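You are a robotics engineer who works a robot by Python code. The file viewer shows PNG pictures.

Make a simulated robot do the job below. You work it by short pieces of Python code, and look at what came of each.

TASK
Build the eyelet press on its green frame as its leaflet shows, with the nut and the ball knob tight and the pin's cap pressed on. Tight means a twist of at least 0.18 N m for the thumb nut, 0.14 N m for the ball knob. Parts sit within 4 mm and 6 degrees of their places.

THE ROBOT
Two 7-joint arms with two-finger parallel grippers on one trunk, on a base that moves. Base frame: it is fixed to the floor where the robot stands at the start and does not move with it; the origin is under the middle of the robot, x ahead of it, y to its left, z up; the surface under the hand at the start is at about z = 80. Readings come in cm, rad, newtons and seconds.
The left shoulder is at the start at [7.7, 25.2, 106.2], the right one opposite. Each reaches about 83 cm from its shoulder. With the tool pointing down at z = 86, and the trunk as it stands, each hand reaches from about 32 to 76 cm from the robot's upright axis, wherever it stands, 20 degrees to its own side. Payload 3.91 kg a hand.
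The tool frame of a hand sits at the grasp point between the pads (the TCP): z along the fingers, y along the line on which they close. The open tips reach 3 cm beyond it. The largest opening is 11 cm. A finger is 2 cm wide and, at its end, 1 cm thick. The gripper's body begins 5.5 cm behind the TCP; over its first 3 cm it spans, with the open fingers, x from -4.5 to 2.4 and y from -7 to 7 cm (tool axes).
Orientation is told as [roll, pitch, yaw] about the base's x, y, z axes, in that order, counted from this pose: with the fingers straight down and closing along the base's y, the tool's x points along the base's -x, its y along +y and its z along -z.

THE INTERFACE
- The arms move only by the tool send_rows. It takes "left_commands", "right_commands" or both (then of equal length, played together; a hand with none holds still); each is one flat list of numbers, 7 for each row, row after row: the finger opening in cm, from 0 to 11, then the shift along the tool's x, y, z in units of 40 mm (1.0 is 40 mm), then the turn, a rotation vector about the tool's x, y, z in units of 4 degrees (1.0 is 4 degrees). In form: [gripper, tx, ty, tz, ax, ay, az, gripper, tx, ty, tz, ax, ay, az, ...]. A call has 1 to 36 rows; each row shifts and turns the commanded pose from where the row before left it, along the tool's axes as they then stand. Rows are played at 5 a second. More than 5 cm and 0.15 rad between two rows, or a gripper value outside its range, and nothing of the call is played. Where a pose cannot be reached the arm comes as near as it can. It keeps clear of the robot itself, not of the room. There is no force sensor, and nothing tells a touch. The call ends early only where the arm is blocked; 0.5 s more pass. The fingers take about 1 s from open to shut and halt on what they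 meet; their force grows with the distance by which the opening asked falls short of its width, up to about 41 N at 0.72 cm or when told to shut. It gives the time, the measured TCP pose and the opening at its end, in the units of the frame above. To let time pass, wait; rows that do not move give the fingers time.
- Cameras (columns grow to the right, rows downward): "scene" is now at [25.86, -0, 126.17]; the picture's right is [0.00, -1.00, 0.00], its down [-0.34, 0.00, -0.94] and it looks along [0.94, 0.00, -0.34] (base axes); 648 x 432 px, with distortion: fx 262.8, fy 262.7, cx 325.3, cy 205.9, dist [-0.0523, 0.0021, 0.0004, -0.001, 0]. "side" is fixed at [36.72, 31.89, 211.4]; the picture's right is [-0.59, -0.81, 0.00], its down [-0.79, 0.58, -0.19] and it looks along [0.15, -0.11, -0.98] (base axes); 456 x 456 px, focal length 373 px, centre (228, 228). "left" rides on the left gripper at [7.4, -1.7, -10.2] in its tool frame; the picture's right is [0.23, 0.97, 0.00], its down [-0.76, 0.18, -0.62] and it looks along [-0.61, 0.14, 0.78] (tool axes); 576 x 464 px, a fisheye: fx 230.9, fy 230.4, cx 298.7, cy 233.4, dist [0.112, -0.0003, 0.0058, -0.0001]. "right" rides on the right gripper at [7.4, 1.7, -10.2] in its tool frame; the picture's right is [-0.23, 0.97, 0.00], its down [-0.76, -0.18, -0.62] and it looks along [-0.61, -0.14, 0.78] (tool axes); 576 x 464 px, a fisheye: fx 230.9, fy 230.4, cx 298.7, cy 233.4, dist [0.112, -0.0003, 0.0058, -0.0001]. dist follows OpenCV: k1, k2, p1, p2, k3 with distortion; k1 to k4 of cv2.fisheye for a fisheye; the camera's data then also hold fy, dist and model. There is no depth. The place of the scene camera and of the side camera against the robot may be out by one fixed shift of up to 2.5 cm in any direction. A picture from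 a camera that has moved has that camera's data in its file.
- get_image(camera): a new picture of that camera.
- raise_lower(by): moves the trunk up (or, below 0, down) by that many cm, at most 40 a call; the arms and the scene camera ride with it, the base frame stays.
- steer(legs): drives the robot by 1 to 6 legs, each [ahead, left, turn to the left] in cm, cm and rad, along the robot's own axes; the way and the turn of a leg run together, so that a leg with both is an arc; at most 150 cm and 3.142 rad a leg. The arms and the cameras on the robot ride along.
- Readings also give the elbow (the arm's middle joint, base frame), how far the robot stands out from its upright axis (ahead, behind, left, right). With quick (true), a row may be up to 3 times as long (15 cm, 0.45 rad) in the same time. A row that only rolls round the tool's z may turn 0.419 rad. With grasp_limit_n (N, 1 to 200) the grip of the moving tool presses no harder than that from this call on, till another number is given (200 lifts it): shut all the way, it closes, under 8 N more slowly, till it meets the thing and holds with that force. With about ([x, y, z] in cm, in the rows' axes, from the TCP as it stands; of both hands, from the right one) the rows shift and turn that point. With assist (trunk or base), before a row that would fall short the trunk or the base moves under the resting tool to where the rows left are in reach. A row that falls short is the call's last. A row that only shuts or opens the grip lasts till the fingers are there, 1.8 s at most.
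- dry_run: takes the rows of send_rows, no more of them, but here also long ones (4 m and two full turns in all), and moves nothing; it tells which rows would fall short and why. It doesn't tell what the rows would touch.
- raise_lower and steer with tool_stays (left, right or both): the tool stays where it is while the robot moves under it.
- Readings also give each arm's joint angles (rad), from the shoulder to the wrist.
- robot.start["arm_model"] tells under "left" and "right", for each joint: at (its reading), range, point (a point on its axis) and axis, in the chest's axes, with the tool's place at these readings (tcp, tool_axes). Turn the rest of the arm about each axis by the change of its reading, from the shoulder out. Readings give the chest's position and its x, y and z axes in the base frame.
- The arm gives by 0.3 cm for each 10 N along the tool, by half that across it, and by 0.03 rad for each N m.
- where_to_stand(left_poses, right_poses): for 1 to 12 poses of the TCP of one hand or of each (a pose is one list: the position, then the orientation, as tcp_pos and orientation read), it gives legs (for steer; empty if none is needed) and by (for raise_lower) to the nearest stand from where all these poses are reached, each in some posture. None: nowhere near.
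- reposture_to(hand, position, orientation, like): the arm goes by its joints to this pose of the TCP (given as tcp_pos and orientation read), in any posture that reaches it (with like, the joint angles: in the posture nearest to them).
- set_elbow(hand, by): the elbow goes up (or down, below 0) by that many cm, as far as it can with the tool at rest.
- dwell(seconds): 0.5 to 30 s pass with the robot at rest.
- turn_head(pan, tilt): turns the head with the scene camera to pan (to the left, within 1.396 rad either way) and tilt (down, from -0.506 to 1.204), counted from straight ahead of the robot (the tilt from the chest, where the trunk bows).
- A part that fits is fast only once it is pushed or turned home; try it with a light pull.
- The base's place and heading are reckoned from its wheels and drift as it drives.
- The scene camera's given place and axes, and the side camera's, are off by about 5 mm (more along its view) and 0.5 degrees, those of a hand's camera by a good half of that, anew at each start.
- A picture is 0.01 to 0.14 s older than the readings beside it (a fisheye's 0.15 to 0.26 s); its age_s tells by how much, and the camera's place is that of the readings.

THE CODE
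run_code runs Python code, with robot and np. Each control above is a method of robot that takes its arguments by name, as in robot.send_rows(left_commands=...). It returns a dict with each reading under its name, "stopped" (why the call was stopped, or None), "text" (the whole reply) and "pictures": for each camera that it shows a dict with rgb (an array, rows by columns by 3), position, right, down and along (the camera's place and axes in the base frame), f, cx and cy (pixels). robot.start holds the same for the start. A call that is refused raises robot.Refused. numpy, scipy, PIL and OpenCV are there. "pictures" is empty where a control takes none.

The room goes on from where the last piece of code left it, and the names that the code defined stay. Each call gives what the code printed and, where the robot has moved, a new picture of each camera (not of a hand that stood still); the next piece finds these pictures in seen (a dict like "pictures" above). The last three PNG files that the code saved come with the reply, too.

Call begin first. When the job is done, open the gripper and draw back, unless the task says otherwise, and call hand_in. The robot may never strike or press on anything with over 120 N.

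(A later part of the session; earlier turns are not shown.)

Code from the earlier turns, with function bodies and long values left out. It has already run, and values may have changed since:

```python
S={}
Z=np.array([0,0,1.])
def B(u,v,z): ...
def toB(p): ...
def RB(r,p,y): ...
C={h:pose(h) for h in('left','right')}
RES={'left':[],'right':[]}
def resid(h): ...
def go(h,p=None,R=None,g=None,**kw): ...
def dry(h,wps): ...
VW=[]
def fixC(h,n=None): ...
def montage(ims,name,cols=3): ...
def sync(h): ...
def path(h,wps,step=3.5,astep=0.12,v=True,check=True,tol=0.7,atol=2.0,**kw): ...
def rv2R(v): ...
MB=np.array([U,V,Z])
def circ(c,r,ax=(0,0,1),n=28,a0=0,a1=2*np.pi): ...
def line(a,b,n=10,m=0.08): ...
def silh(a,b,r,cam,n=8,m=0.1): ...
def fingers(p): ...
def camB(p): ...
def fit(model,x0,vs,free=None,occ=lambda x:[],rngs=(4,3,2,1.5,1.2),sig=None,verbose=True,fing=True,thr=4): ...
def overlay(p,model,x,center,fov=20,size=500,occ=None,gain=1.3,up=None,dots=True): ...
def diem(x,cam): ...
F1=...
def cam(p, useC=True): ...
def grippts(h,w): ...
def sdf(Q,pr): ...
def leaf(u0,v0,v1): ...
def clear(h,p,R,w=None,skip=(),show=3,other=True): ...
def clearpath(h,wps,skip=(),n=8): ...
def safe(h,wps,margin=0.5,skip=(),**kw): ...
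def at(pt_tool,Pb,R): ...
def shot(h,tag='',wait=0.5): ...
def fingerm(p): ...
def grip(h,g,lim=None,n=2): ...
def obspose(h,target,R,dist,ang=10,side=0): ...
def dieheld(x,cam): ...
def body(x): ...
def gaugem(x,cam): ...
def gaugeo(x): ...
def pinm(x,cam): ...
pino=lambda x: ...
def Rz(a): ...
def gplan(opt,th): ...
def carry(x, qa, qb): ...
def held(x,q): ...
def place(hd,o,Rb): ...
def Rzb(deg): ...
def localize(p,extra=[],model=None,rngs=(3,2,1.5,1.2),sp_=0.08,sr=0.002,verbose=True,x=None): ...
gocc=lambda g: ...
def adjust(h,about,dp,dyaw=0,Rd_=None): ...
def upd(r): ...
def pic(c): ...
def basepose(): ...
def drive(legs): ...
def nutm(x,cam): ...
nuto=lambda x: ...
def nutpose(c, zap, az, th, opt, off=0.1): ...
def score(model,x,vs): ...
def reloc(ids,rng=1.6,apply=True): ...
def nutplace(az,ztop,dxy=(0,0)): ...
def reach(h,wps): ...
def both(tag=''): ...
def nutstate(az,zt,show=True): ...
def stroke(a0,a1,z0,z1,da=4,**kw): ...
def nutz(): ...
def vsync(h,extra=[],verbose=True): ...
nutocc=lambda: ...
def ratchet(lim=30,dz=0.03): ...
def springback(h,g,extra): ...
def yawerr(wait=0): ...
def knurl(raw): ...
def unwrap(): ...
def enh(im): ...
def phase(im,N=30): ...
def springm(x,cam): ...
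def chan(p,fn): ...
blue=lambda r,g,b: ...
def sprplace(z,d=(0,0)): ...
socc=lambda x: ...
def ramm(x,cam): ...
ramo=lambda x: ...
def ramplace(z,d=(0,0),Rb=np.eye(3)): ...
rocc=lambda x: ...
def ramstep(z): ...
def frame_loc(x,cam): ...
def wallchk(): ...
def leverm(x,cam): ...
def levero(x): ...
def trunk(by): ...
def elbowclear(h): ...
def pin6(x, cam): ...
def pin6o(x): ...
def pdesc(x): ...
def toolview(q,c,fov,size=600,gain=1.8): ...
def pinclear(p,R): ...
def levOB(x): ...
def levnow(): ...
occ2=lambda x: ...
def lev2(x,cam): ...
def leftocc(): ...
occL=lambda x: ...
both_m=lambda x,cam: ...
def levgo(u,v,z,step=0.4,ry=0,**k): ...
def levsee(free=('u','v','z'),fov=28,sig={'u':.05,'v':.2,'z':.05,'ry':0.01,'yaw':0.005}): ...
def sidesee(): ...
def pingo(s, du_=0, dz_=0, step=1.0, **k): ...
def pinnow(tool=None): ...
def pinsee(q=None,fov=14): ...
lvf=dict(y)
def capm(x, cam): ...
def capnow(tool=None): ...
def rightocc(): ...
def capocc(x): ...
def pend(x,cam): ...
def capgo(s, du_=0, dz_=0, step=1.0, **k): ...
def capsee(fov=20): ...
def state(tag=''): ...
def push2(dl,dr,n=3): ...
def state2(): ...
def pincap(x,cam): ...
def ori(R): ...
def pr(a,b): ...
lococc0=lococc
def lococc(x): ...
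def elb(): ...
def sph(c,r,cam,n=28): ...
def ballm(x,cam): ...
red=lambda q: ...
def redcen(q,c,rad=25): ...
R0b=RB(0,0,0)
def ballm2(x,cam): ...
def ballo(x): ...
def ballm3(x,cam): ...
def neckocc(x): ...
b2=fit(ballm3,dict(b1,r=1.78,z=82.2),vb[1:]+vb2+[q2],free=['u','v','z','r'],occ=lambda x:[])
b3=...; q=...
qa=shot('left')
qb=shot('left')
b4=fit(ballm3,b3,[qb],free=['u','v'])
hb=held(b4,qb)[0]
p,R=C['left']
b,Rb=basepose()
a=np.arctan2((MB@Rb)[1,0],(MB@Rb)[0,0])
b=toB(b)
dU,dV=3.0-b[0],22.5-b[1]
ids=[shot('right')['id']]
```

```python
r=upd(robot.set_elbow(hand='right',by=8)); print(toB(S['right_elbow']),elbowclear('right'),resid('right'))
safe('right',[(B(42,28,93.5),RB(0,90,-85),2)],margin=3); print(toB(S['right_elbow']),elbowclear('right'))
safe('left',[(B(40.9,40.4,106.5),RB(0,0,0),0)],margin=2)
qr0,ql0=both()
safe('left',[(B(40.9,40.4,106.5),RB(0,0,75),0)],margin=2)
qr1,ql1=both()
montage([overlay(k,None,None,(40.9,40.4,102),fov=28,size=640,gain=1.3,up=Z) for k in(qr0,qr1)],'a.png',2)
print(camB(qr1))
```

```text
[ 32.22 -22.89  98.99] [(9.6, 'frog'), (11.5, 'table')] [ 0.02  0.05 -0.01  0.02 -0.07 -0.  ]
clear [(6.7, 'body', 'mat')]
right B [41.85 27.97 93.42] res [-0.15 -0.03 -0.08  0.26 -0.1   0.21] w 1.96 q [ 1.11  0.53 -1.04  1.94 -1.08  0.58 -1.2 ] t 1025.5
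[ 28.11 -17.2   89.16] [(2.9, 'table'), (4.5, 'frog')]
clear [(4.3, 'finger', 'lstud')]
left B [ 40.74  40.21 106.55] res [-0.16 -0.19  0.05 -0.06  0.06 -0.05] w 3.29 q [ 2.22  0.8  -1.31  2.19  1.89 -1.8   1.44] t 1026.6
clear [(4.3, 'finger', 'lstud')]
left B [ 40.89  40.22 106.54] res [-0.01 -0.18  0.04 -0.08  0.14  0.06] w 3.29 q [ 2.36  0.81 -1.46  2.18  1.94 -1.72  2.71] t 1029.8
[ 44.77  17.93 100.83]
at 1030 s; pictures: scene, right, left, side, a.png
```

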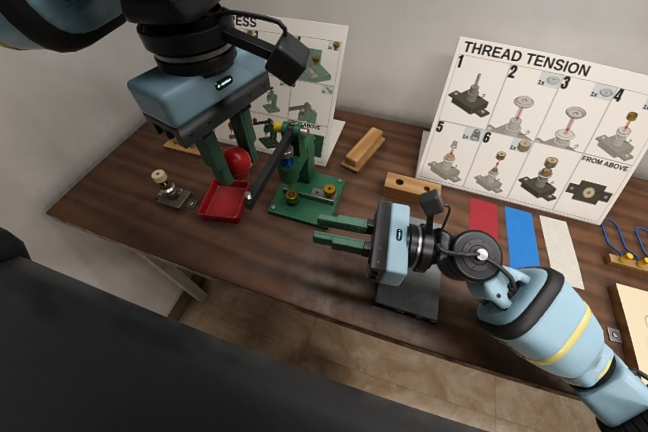

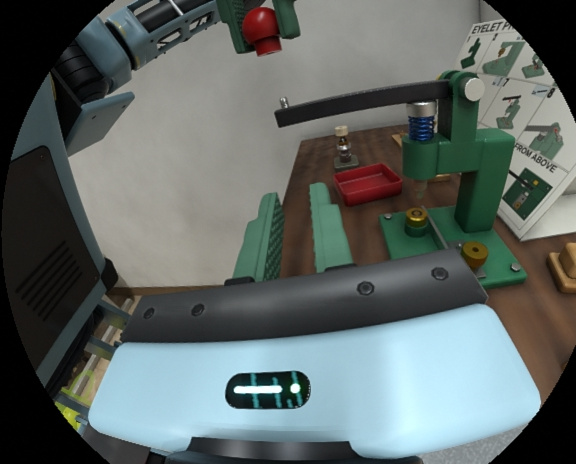

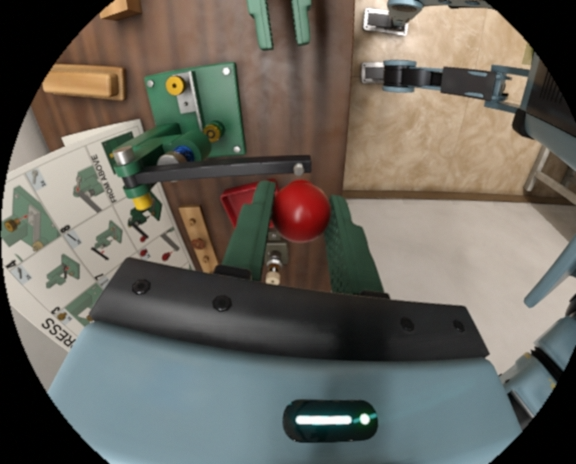

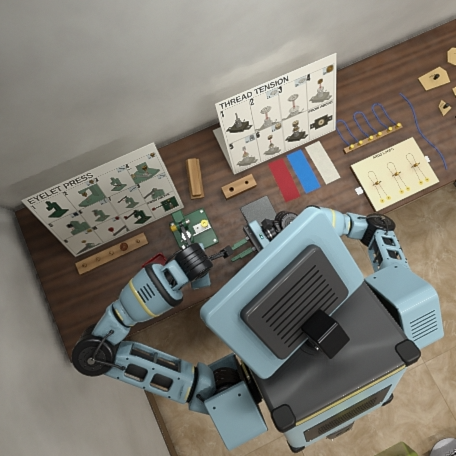

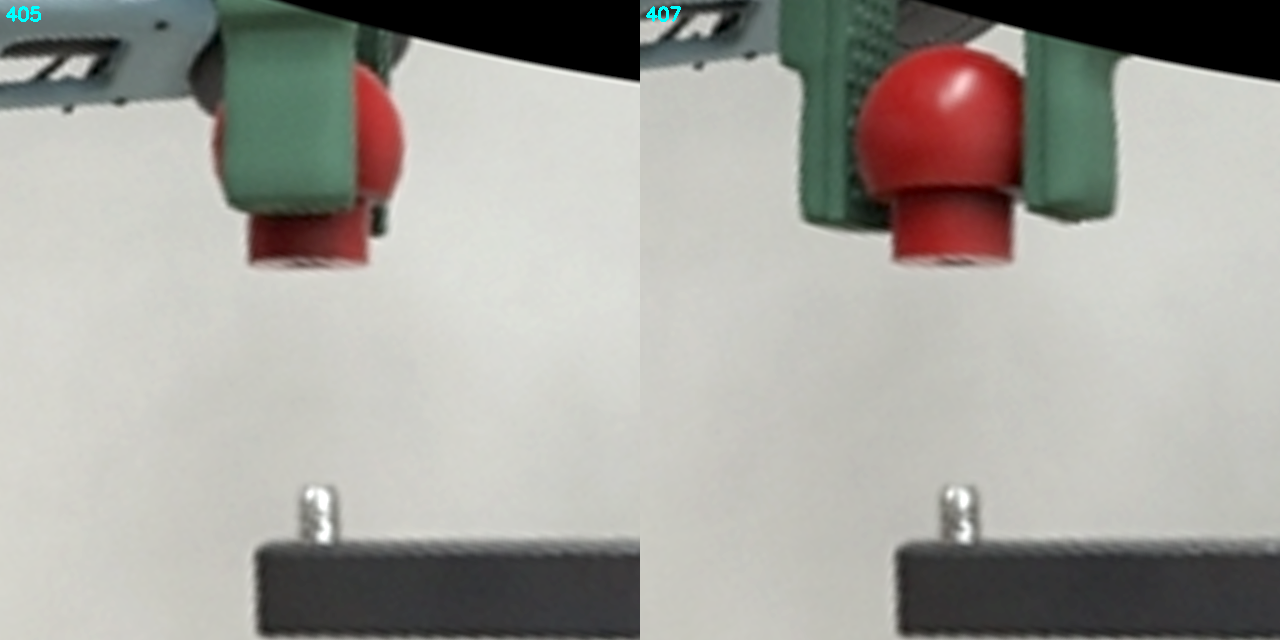

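```python
def ballocc(q):
    p,R=q['tool']; c=MB@(p+R@hb); return [('cyl',tuple(c-[0,0,2.2]),tuple(c+[0,0,1.2]),1.7)]
LR0=localize(qr0); LR1=localize(qr1); LL0=localize(ql0,ballocc(ql0)); LL1=localize(ql1,ballocc(ql1))
def studm(x,cam):
    w,Rm=body(x); cs=lev2(x,cam)[:3]; n=Rm[:,2]
    cs.append(silh(w(-x['Ls'],0,x['ht']),w(-x['Ls'],0,x['ht']+x['hs']),x['rs'],cam,6,.15))
    if (cam-w(-x['Ls'],0,0))[2]>6: cs.append(circ(w(-x['Ls'],0,x['ht']+x['hs']),x['rs']-.02,n,12))
    cs.append(line(w(-x['L'],-.45,x['ht']),w(-x['L'],.45,x['ht']),4,.1))
    sd=1 if (Rm.T@(cam-w(0,0,0)))[1]>0 else -1
    cs.append(line(w(-x['L'],sd*x['hw'],-x['hb']+.1),w(-x['L'],sd*x['hw'],x['ht']-.1),5,.1))
    return cs
x0=dict(lvf,L=16.95,rs=0.36,hs=1.1)
ls=fit(studm,x0,[LR1,LL0,LL1],free=['v','yaw','ry','Ls','L','rs','hs'],occ=lambda x:levero(x)+lococc0(F1)+ballocc(ql1),sig={'yaw':.03,'ry':.03,'v':.05})
w,Rm=body(ls); stud0=w(-ls['Ls'],0,ls['ht']); stud1=w(-ls['Ls'],0,ls['ht']+ls['hs']); print(stud0,stud1,Rm[:,2])
def knob(x,cam):  # origin: the ball's centre
    w,Rm=body(x); n=Rm[:,2]; P,T=sph(w(0,0,0),x['r'],cam,40); k=((P-w(0,0,0))@n)>-0.75 if False else np.ones(len(P),bool)
    return [(P,T),silh(w(0,0,-x['d']),w(0,0,-1.15),x['rn'],cam,6,.1),circ(w(0,0,-x['d']),x['rn'],n,24)]
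def knobo(x):
    w,_=body(x); return [('cyl',w(0,0,-x['d']+.05),w(0,0,-.9),x['rn']-.06),('cyl',w(0,0,-.9),w(0,0,.9),1.35)]
def knobnow(tool=None):
    p,R=tool or C['left']; o=MB@(p+R@hb); y=dict(kb); y.update(u=o[0],v=o[1],z=o[2]); return y
kb=dict(u=0,v=0,z=0,yaw=0,rx=0,ry=0,r=1.72,rn=1.1,d=2.2)
def locc(q): return fingers(q)
k1=fit(knob,knobnow(LL1['tool']),[LR1,LL1],free=['u','v','z','r','rn','d','ry'],occ=lambda x:knobo(x)+locc(LL1),sig={'ry':.05})
k0=fit(knob,dict(knobnow(LL0['tool']),r=k1['r'],rn=k1['rn'],d=k1['d']),[LR0,LL0],free=['u','v','z','ry'],occ=lambda x:knobo(x)+locc(LL0),sig={'ry':.05})
print(held(k1,LL1)[0],held(k0,LL0)[0])
m=lambda x,c:knob(x,c)+studm(ls,c)
montage([overlay(k,m,x,(40.9,40.4,102),fov=f,size=640,gain=1.3,up=Z) for k,x,f in((LR0,k0,28),(LR1,k1,28),(LL0,k0,40),(LL1,k1,40))],'a.png',2)
```

```text
loc 405 [-0.06 -0.09 -0.15] [-0.12 -0.02  0.04] n 192 med 0.22
loc 407 [-0.07 -0.06 -0.15] [-0.17 -0.    0.04] n 189 med 0.21
loc 406 [0.02 0.   0.02] [-0.03  0.02 -0.02] n 121 med 0.37
loc 408 [-0.06  0.03  0.18] [-0.06  0.05  0.03] n 246 med 0.26
v=40.332(0.013) yaw=-0.009(0.001) ry=-0.022(0.001) Ls=15.943(0.015) L=16.977(0.010) rs=0.354(0.013) hs=1.445(0.081) | n 268 med 0.25
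[40.8  40.48 97.8 ] [40.77 40.48 99.25] [-0.02  0.    1.  ]
u=40.678(0.012) v=40.284(0.016) z=104.951(0.021) r=1.724(0.010) rn=1.056(0.010) d=2.082(0.024) ry=-0.009(0.008) | n 102 med 0.23
u=40.582(0.009) v=40.378(0.012) z=104.921(0.009) ry=-0.014(0.008) | n 90 med 0.21
[0.14 0.05 1.81] [0.26 0.02 1.66]
at 1030 s; pictures: a.png
```

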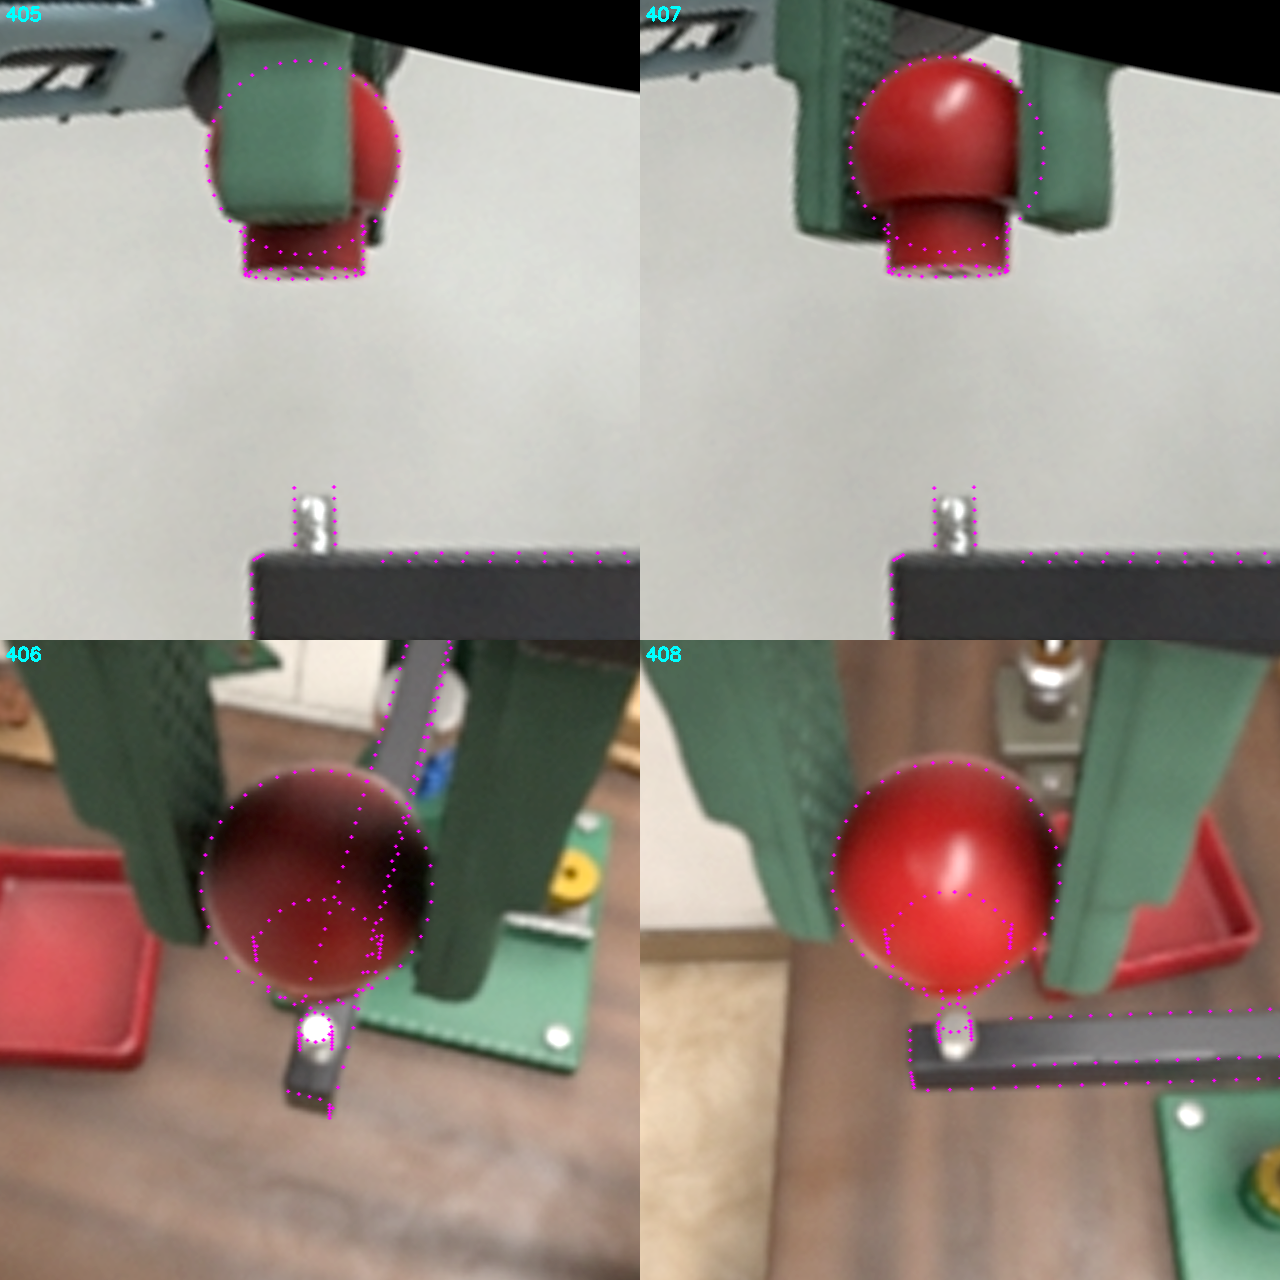

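```python
ls['hs']=1.1; hb=np.array([0.18,0.03,1.72]); kb.update(r=1.72,rn=1.056,d=2.08)
w,Rm=body(ls); nS=Rm[:,2]; stud0=w(-ls['Ls'],0,ls['ht'])
Rt_=rv2R(np.cross(Z,B(*nS)))
def Rk(yaw): return Rt_@RB(0,0,yaw)
ko=np.zeros(3)
def kpos(hgt,yaw): # hgt: neck's bottom above the lever's top
    R=Rk(yaw); return at(hb,stud0+nS*(hgt+2.08)+ko,R),R
def kgo(hgt,yaw,step=0.5,**k):
    p,R=kpos(hgt,yaw); return go('left',p,R,step=step,**k)
def ksee(x0=None,show=True):
    qr,ql=both(); qr=localize(qr,verbose=False); ql=localize(ql,ballocc(ql),verbose=False)
    x=knobnow(ql['tool']); oc=lambda x:knobo(x)+locc(ql)
    k=fit(knob,x,[qr,ql],free=['u','v','z','ry'],occ=oc,sig={'ry':.05},verbose=False)
    l=fit(studm,ls,[qr,ql],free=['v','ry','Ls'],occ=lambda x:levero(x)+lococc0(F1)+knobo(k)+ballocc(ql)+locc(ql),sig={'ry':.03},verbose=False)
    w,Rm=body(l); wk,_=body(k); s0=w(-l['Ls'],0,l['ht']); rel=Rm.T@(wk(0,0,-2.08)-s0)
    print('neck rel stud foot',np.round(rel,2),'ball tilt',round(np.degrees(k['ry']),1),'lever tilt',round(np.degrees(l['ry']),2),'stud',s0,'in hand',held(k,ql)[0])
    m=lambda x,c:knob(x,c)+studm(l,c); c=tuple(stud0+[0,0,1.8])
    return rel,l,k,[overlay(qr,m,k,c,fov=18,size=500,gain=1.3,up=Z,occ=lambda x:[]),overlay(qr,None,k,c,fov=18,size=500,gain=1.3,up=Z),overlay(ql,m,k,c,fov=35,size=500,gain=1.5,up=Z,occ=lambda x:ballocc(ql)[:0])]
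kgo(4.5,0,step=2); kgo(1.5,0,step=1)
rel,l,k,ims=ksee(); montage(ims,'a.png',3)
```

```text
left B [ 40.66  40.56 106.21] res [-0.14  0.11  0.11 -0.1   0.16 -0.23] w 3.28 q [ 2.2   0.81 -1.31  2.21  1.85 -1.79  1.44] t 1032.9
left B [ 40.6   40.65 103.01] res [-0.27  0.21 -0.09 -0.05  0.16  0.  ] w 3.28 q [ 2.16  0.82 -1.33  2.24  1.8  -1.77  1.45] t 1033.9
neck rel stud foot [-0.2   0.09  1.55] ball tilt -1.7 lever tilt -1.24 stud [40.81 40.49 97.81] in hand [0.26 0.01 1.68]
at 1034 s; pictures: scene, left, side, a.png
```

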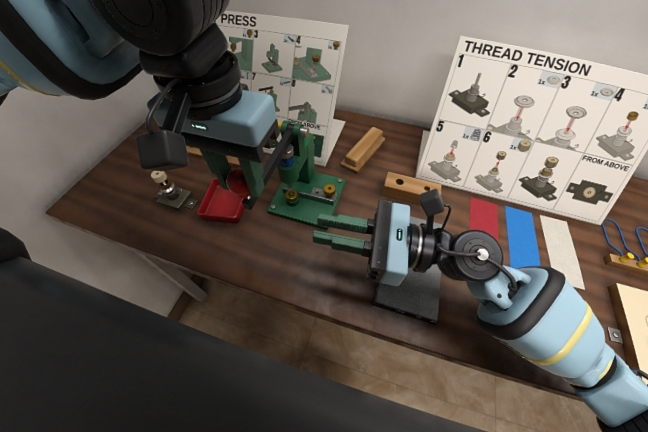

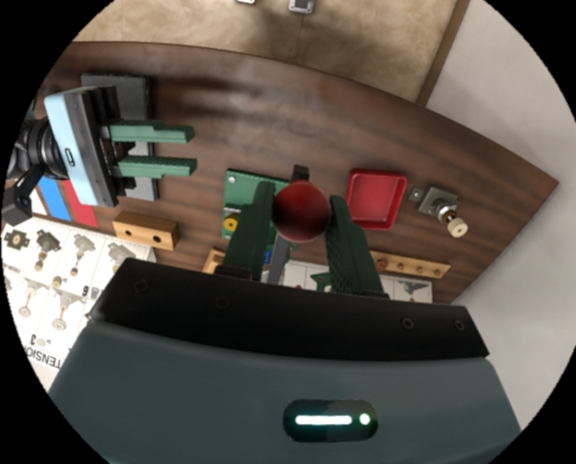

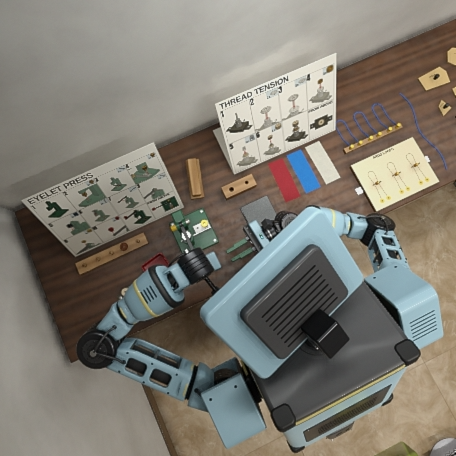

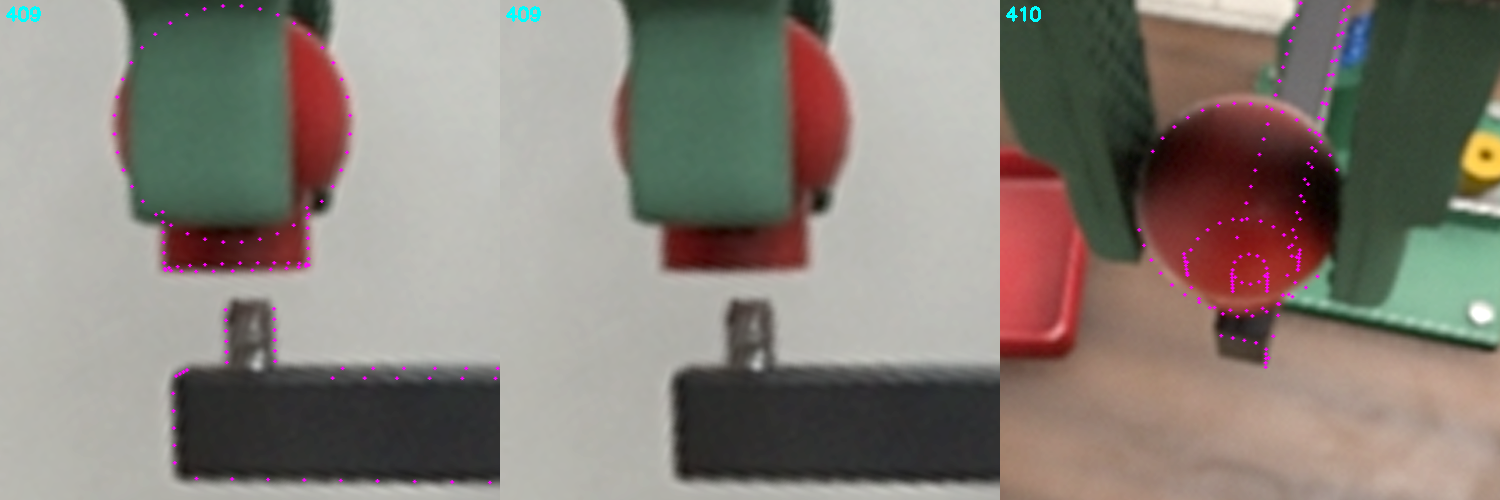

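```python
ko=ko+np.array([0.2,-0.09,-0.04]); kgo(1.3,0,step=0.3)
rel,l,k,ims=ksee()
if np.hypot(*rel[:2])>0.06:
    ko=ko-np.array([rel[0],rel[1],0]); kgo(1.25,0,step=0.3); rel,l,k,im2=ksee(); ims+=im2
montage(ims,'a.png',3)
```

```text
left B [ 40.93  40.25 102.88] res [-0.13 -0.1   0.01 -0.05  0.16 -0.11] w 3.28 q [ 2.15  0.81 -1.34  2.23  1.79 -1.76  1.44] t 1035.2
neck rel stud foot [ 0.1  -0.01  1.29] ball tilt -1.8 lever tilt -1.21 stud [40.82 40.45 97.82] in hand [0.2  0.05 1.73]
left B [ 40.95  40.49 102.88] res [-0.03  0.12  0.06 -0.05  0.16  0.  ] w 3.28 q [ 2.15  0.82 -1.33  2.24  1.79 -1.76  1.44] t 1036.2
neck rel stud foot [0.07 0.08 1.3 ] ball tilt -1.5 lever tilt -1.24 stud [40.81 40.48 97.81] in hand [0.18 0.06 1.75]
at 1037 s; pictures: scene, right, side, a.png
```

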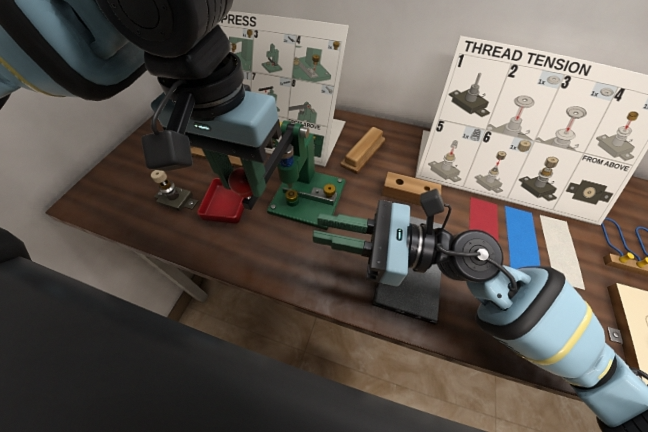

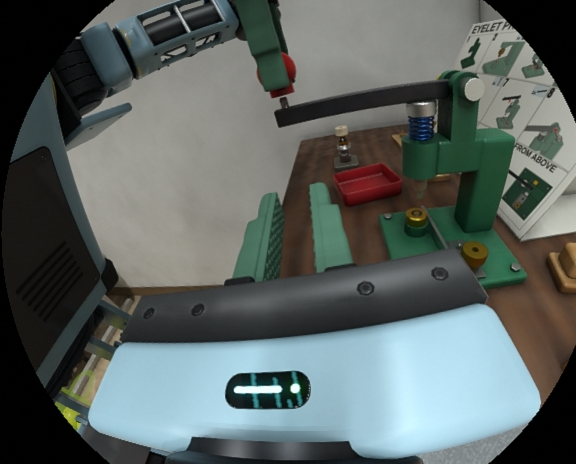

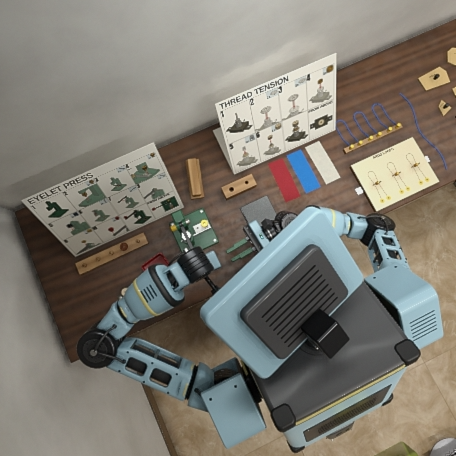

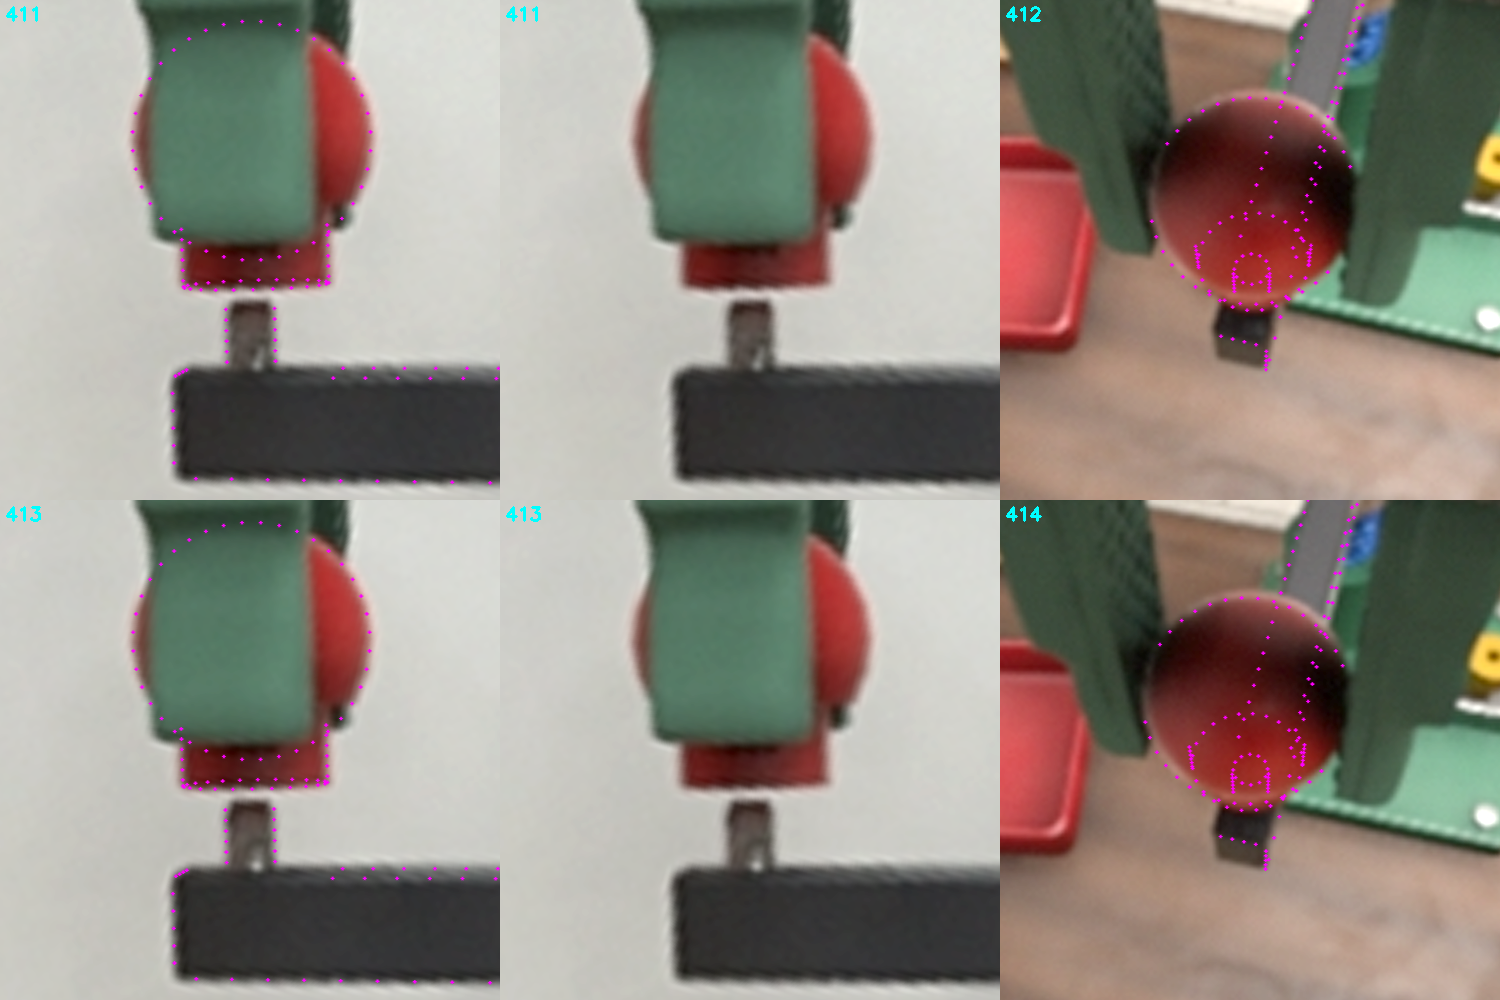

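```python
ko=ko+np.array([-0.01,-0.04,0]); ims=[]
for hgt in(0.95,0.7):
    kgo(hgt,0,step=0.15); rel,l,k,im=ksee(); ims+=im
    if rel[2]>hgt+0.15 or np.degrees(l['ry'])<-1.6: break
montage(ims,'a.png',3)
```

```text
left B [ 40.9   40.29 102.7 ] res [-0.07 -0.04  0.18 -0.05  0.16  0.  ] w 3.28 q [ 2.15  0.82 -1.34  2.24  1.78 -1.76  1.45] t 1037.5
neck rel stud foot [ 0.03 -0.04  1.01] ball tilt -1.8 lever tilt -1.21 stud [40.82 40.45 97.82] in hand [0.18 0.05 1.76]
left B [ 40.94  40.15 102.35] res [-0.04 -0.18  0.08 -0.05  0.16  0.  ] w 3.28 q [ 2.14  0.82 -1.34  2.24  1.78 -1.76  1.45] t 1038.6
neck rel stud foot [ 0.02 -0.02  0.78] ball tilt -1.6 lever tilt -1.22 stud [40.81 40.49 97.81] in hand [0.19 0.06 1.73]
at 1039 s; pictures: scene, left, side, a.png
```

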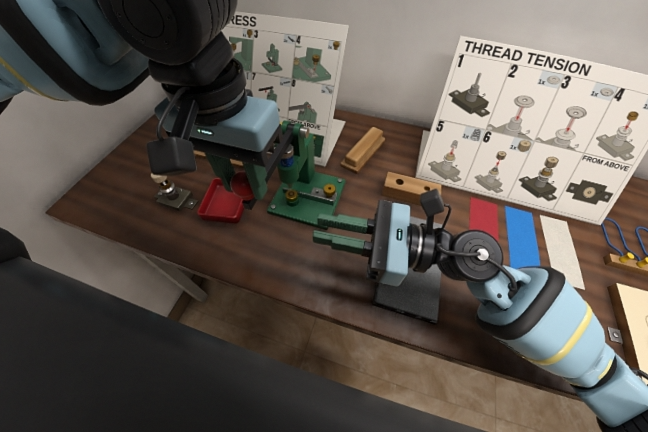

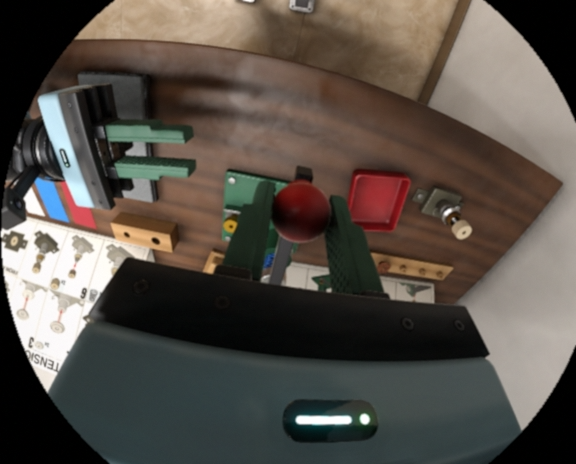

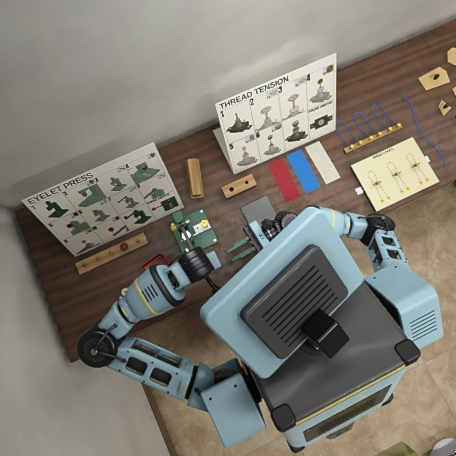

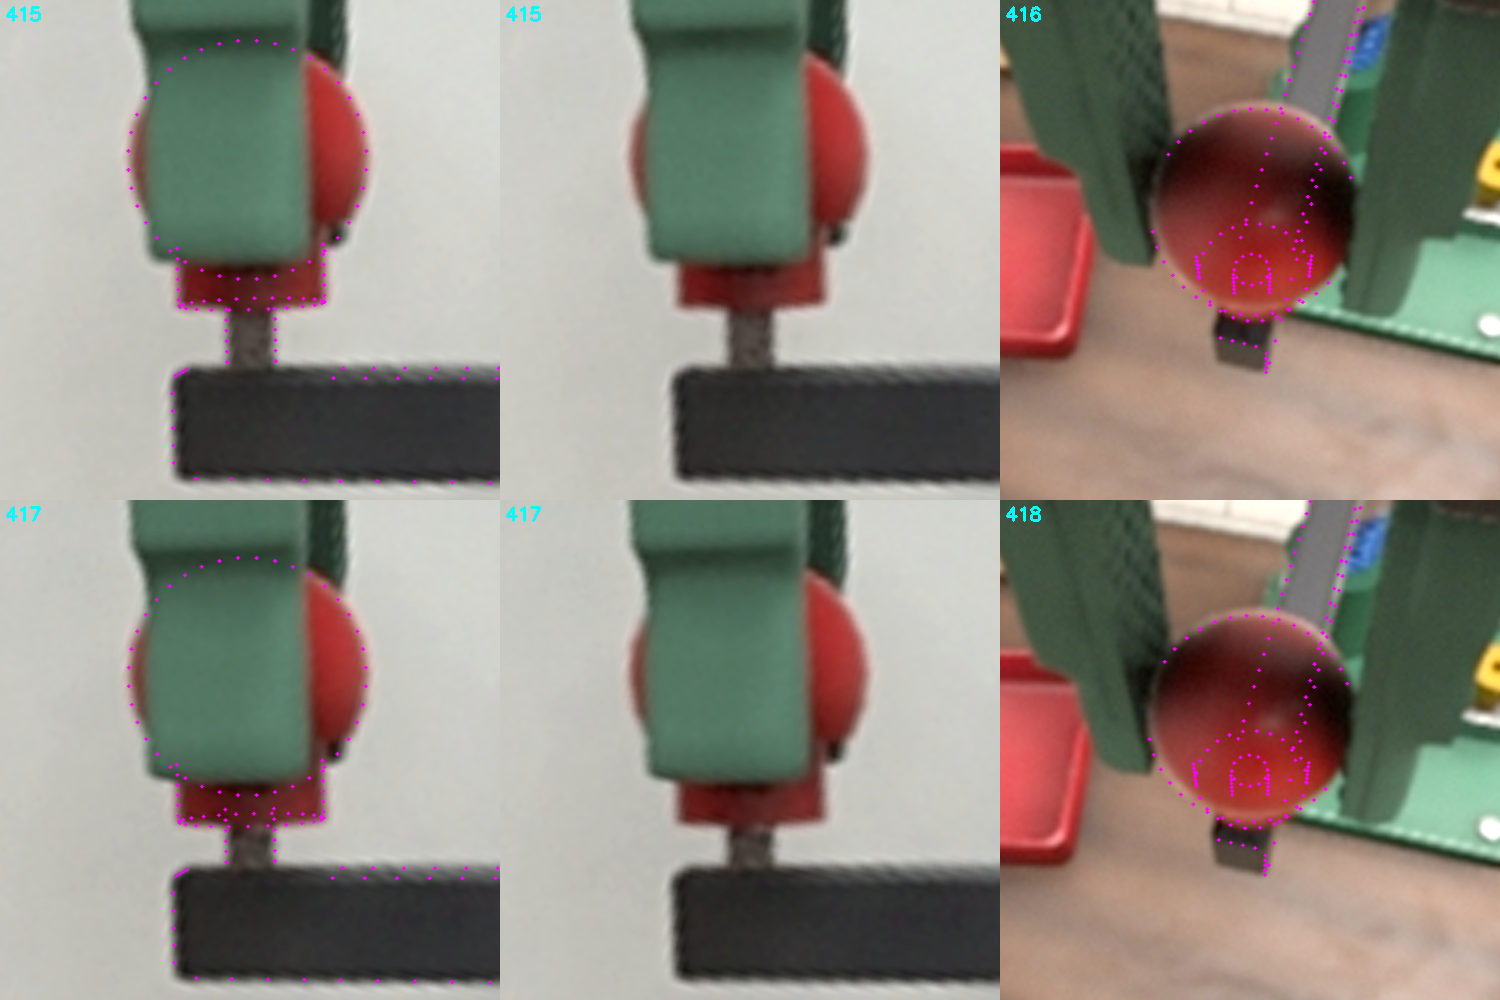

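```python
ims=[]
for hgt in(0.5,0.3,0.12):
    kgo(hgt,0,step=0.15); rel,l,k,im=ksee(); ims+=im
    if rel[2]>hgt+0.2 or np.degrees(l['ry'])<-1.55: break
montage(ims,'a.png',3)
```

```text
left B [ 40.86  40.21 102.13] res [-0.12 -0.12  0.06 -0.05  0.16  0.  ] w 3.28 q [ 2.14  0.82 -1.34  2.24  1.77 -1.75  1.45] t 1039.9
neck rel stud foot [-0.    0.06  0.49] ball tilt -1.7 lever tilt -1.04 stud [40.83 40.4  97.86] in hand [0.2  0.05 1.73]
left B [ 40.99  40.39 102.07] res [ 0.    0.06  0.2   0.01 -0.01 -0.05] w 3.28 q [ 2.13  0.82 -1.35  2.25  1.77 -1.75  1.45] t 1041.1
neck rel stud foot [ 0.03 -0.03  0.49] ball tilt -1.8 lever tilt -1.33 stud [40.78 40.45 97.78] in hand [0.23 0.02 1.71]
left B [ 40.87  40.36 102.01] res [-0.12  0.03  0.32 -0.1  -0.01 -0.06] w 3.28 q [ 2.13  0.82 -1.35  2.25  1.76 -1.75  1.45] t 1042.2
neck rel stud foot [-0.26 -0.01  0.49] ball tilt -1.4 lever tilt -1.5 stud [41.05 40.4  97.74] in hand [0.22 0.01 1.74]
at 1043 s; pictures: scene, right, left, side, a.png
```

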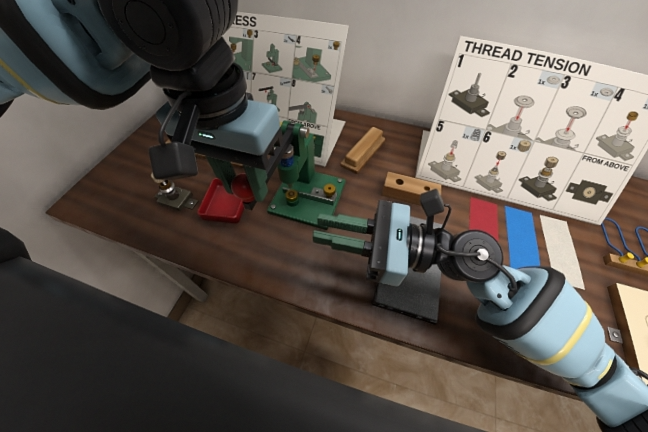

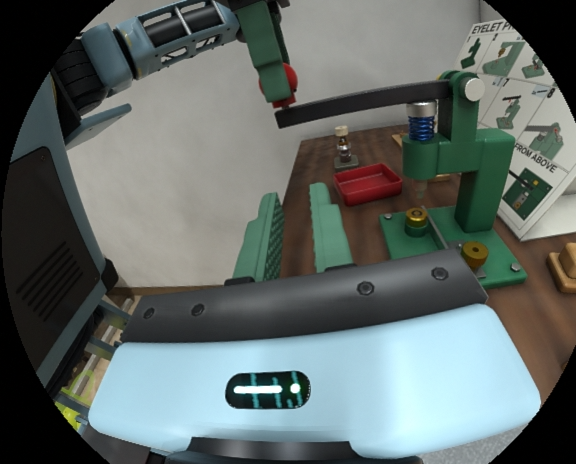

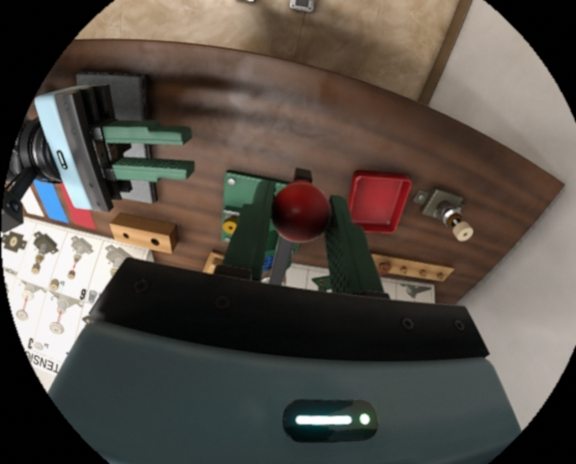

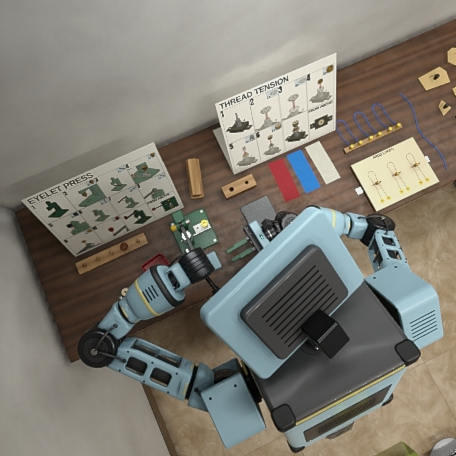

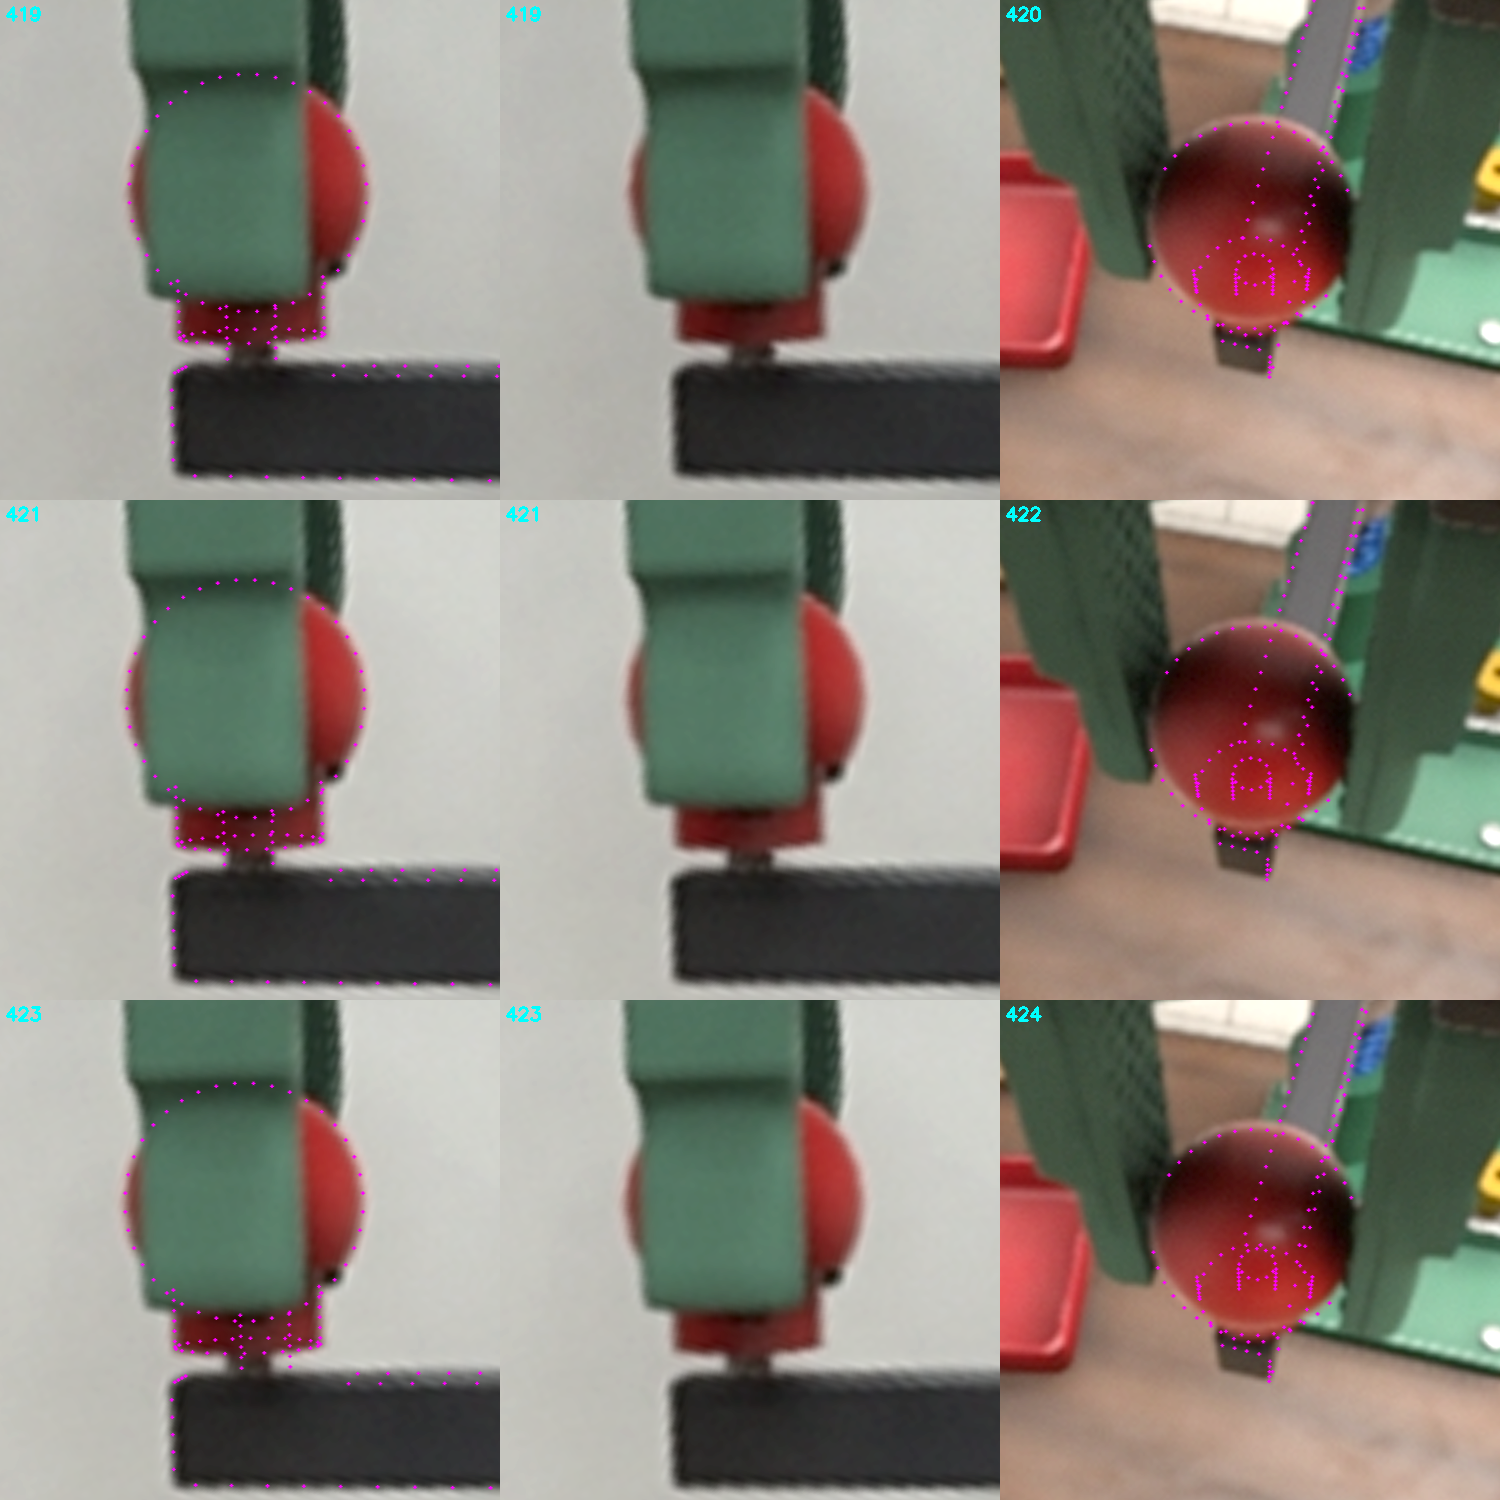

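```python
hb=np.array([0.2,0.04,1.73]); ls0=dict(ls)
def ksee(x0=None):
    qr,ql=both(); qr=localize(qr,verbose=False); ql=localize(ql,ballocc(ql),verbose=False)
    x=knobnow(ql['tool']); oc=lambda x:knobo(x)+locc(ql)
    k=fit(knob,x,[qr,ql],free=['u','v','z','ry'],occ=oc,sig={'ry':.05},verbose=False)
    l=fit(studm,ls,[qr,ql],free=['v','ry'],occ=lambda x:levero(x)+lococc0(F1)+knobo(k)+ballocc(ql)+locc(ql),sig={'ry':.03},verbose=False)
    w,Rm=body(l); wk,_=body(k); s0=w(-l['Ls'],0,l['ht']); rel=Rm.T@(wk(0,0,-2.08)-s0)
    print('neck rel stud foot',np.round(rel,2),'ball tilt',round(np.degrees(k['ry']),1),'lever tilt',round(np.degrees(l['ry']),2),'stud',s0,'in hand',held(k,ql)[0])
    c=tuple(stud0+[0,0,1.2])
    return rel,l,k,[overlay(qr,None,k,c,fov=16,size=480,gain=1.3,up=Z)]
def kturn(y0,y1,h0,h1,g=None,**kw):
    n=int(np.ceil(abs(y1-y0)/7.5)); wps=[]
    for t in np.linspace(0,1,n+1)[1:]:
        p,R=kpos(h0+(h1-h0)*t,y0+(y1-y0)*t); wps.append((p,R,g))
    return path('left',wps,astep=0.14,**kw)
kgo(0.3,0,step=0.2)
p,R=kpos(0.3,-120); p2,R2=kpos(0.3,-240); dry('left',[kpos(0.3,-60),(p,R),kpos(0.3,-180),(p2,R2)])
print(min(clear('left',*kpos(0.0,y),3.3,skip=('lstud',))[0] for y in range(-240,90,10)), min(clear('left',*kpos(0.0,y),4.6,skip=('lstud',))[0] for y in range(-240,90,10)))
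kturn(0,-110,0.3,0.27); rel,l,k,ims=ksee()
kturn(-110,-230,0.27,0.235); rel,l,k,im=ksee(); ims+=im
montage(ims,'a.png',2)
```

```text
left B [ 40.87  40.37 102.02] res [-0.13  0.05  0.14 -0.16  0.11 -0.  ] w 3.28 q [ 2.13  0.82 -1.35  2.25  1.77 -1.75  1.45] t 1043.0
every row is in reach
(0.23, 'finger', 'lever') (0.23, 'finger', 'lever')
left B [ 40.6   40.21 101.94] res [-0.1   0.03  0.1  -0.08 -0.18 -0.12] w 3.28 q [ 2.08  0.81 -1.3   2.26  1.75 -1.78 -0.46] t 1046.4
neck rel stud foot [-0.08  0.07  0.39] ball tilt 0.3 lever tilt -1.18 stud [40.8  40.27 97.82] in hand [0.16 0.02 1.79]
left B [ 40.72  40.63 101.91] res [ 0.02  0.09  0.11 -0.1  -0.04  0.19] w 3.28 q [ 2.06  0.82 -1.26  2.26  1.75 -1.81 -2.56] t 1050.4
neck rel stud foot [-0.04  0.02  0.4 ] ball tilt -0.7 lever tilt -1.2 stud [40.8  40.56 97.82] in hand [0.11 0.06 1.78]
at 1051 s; pictures: scene, right, left, side, a.png
```

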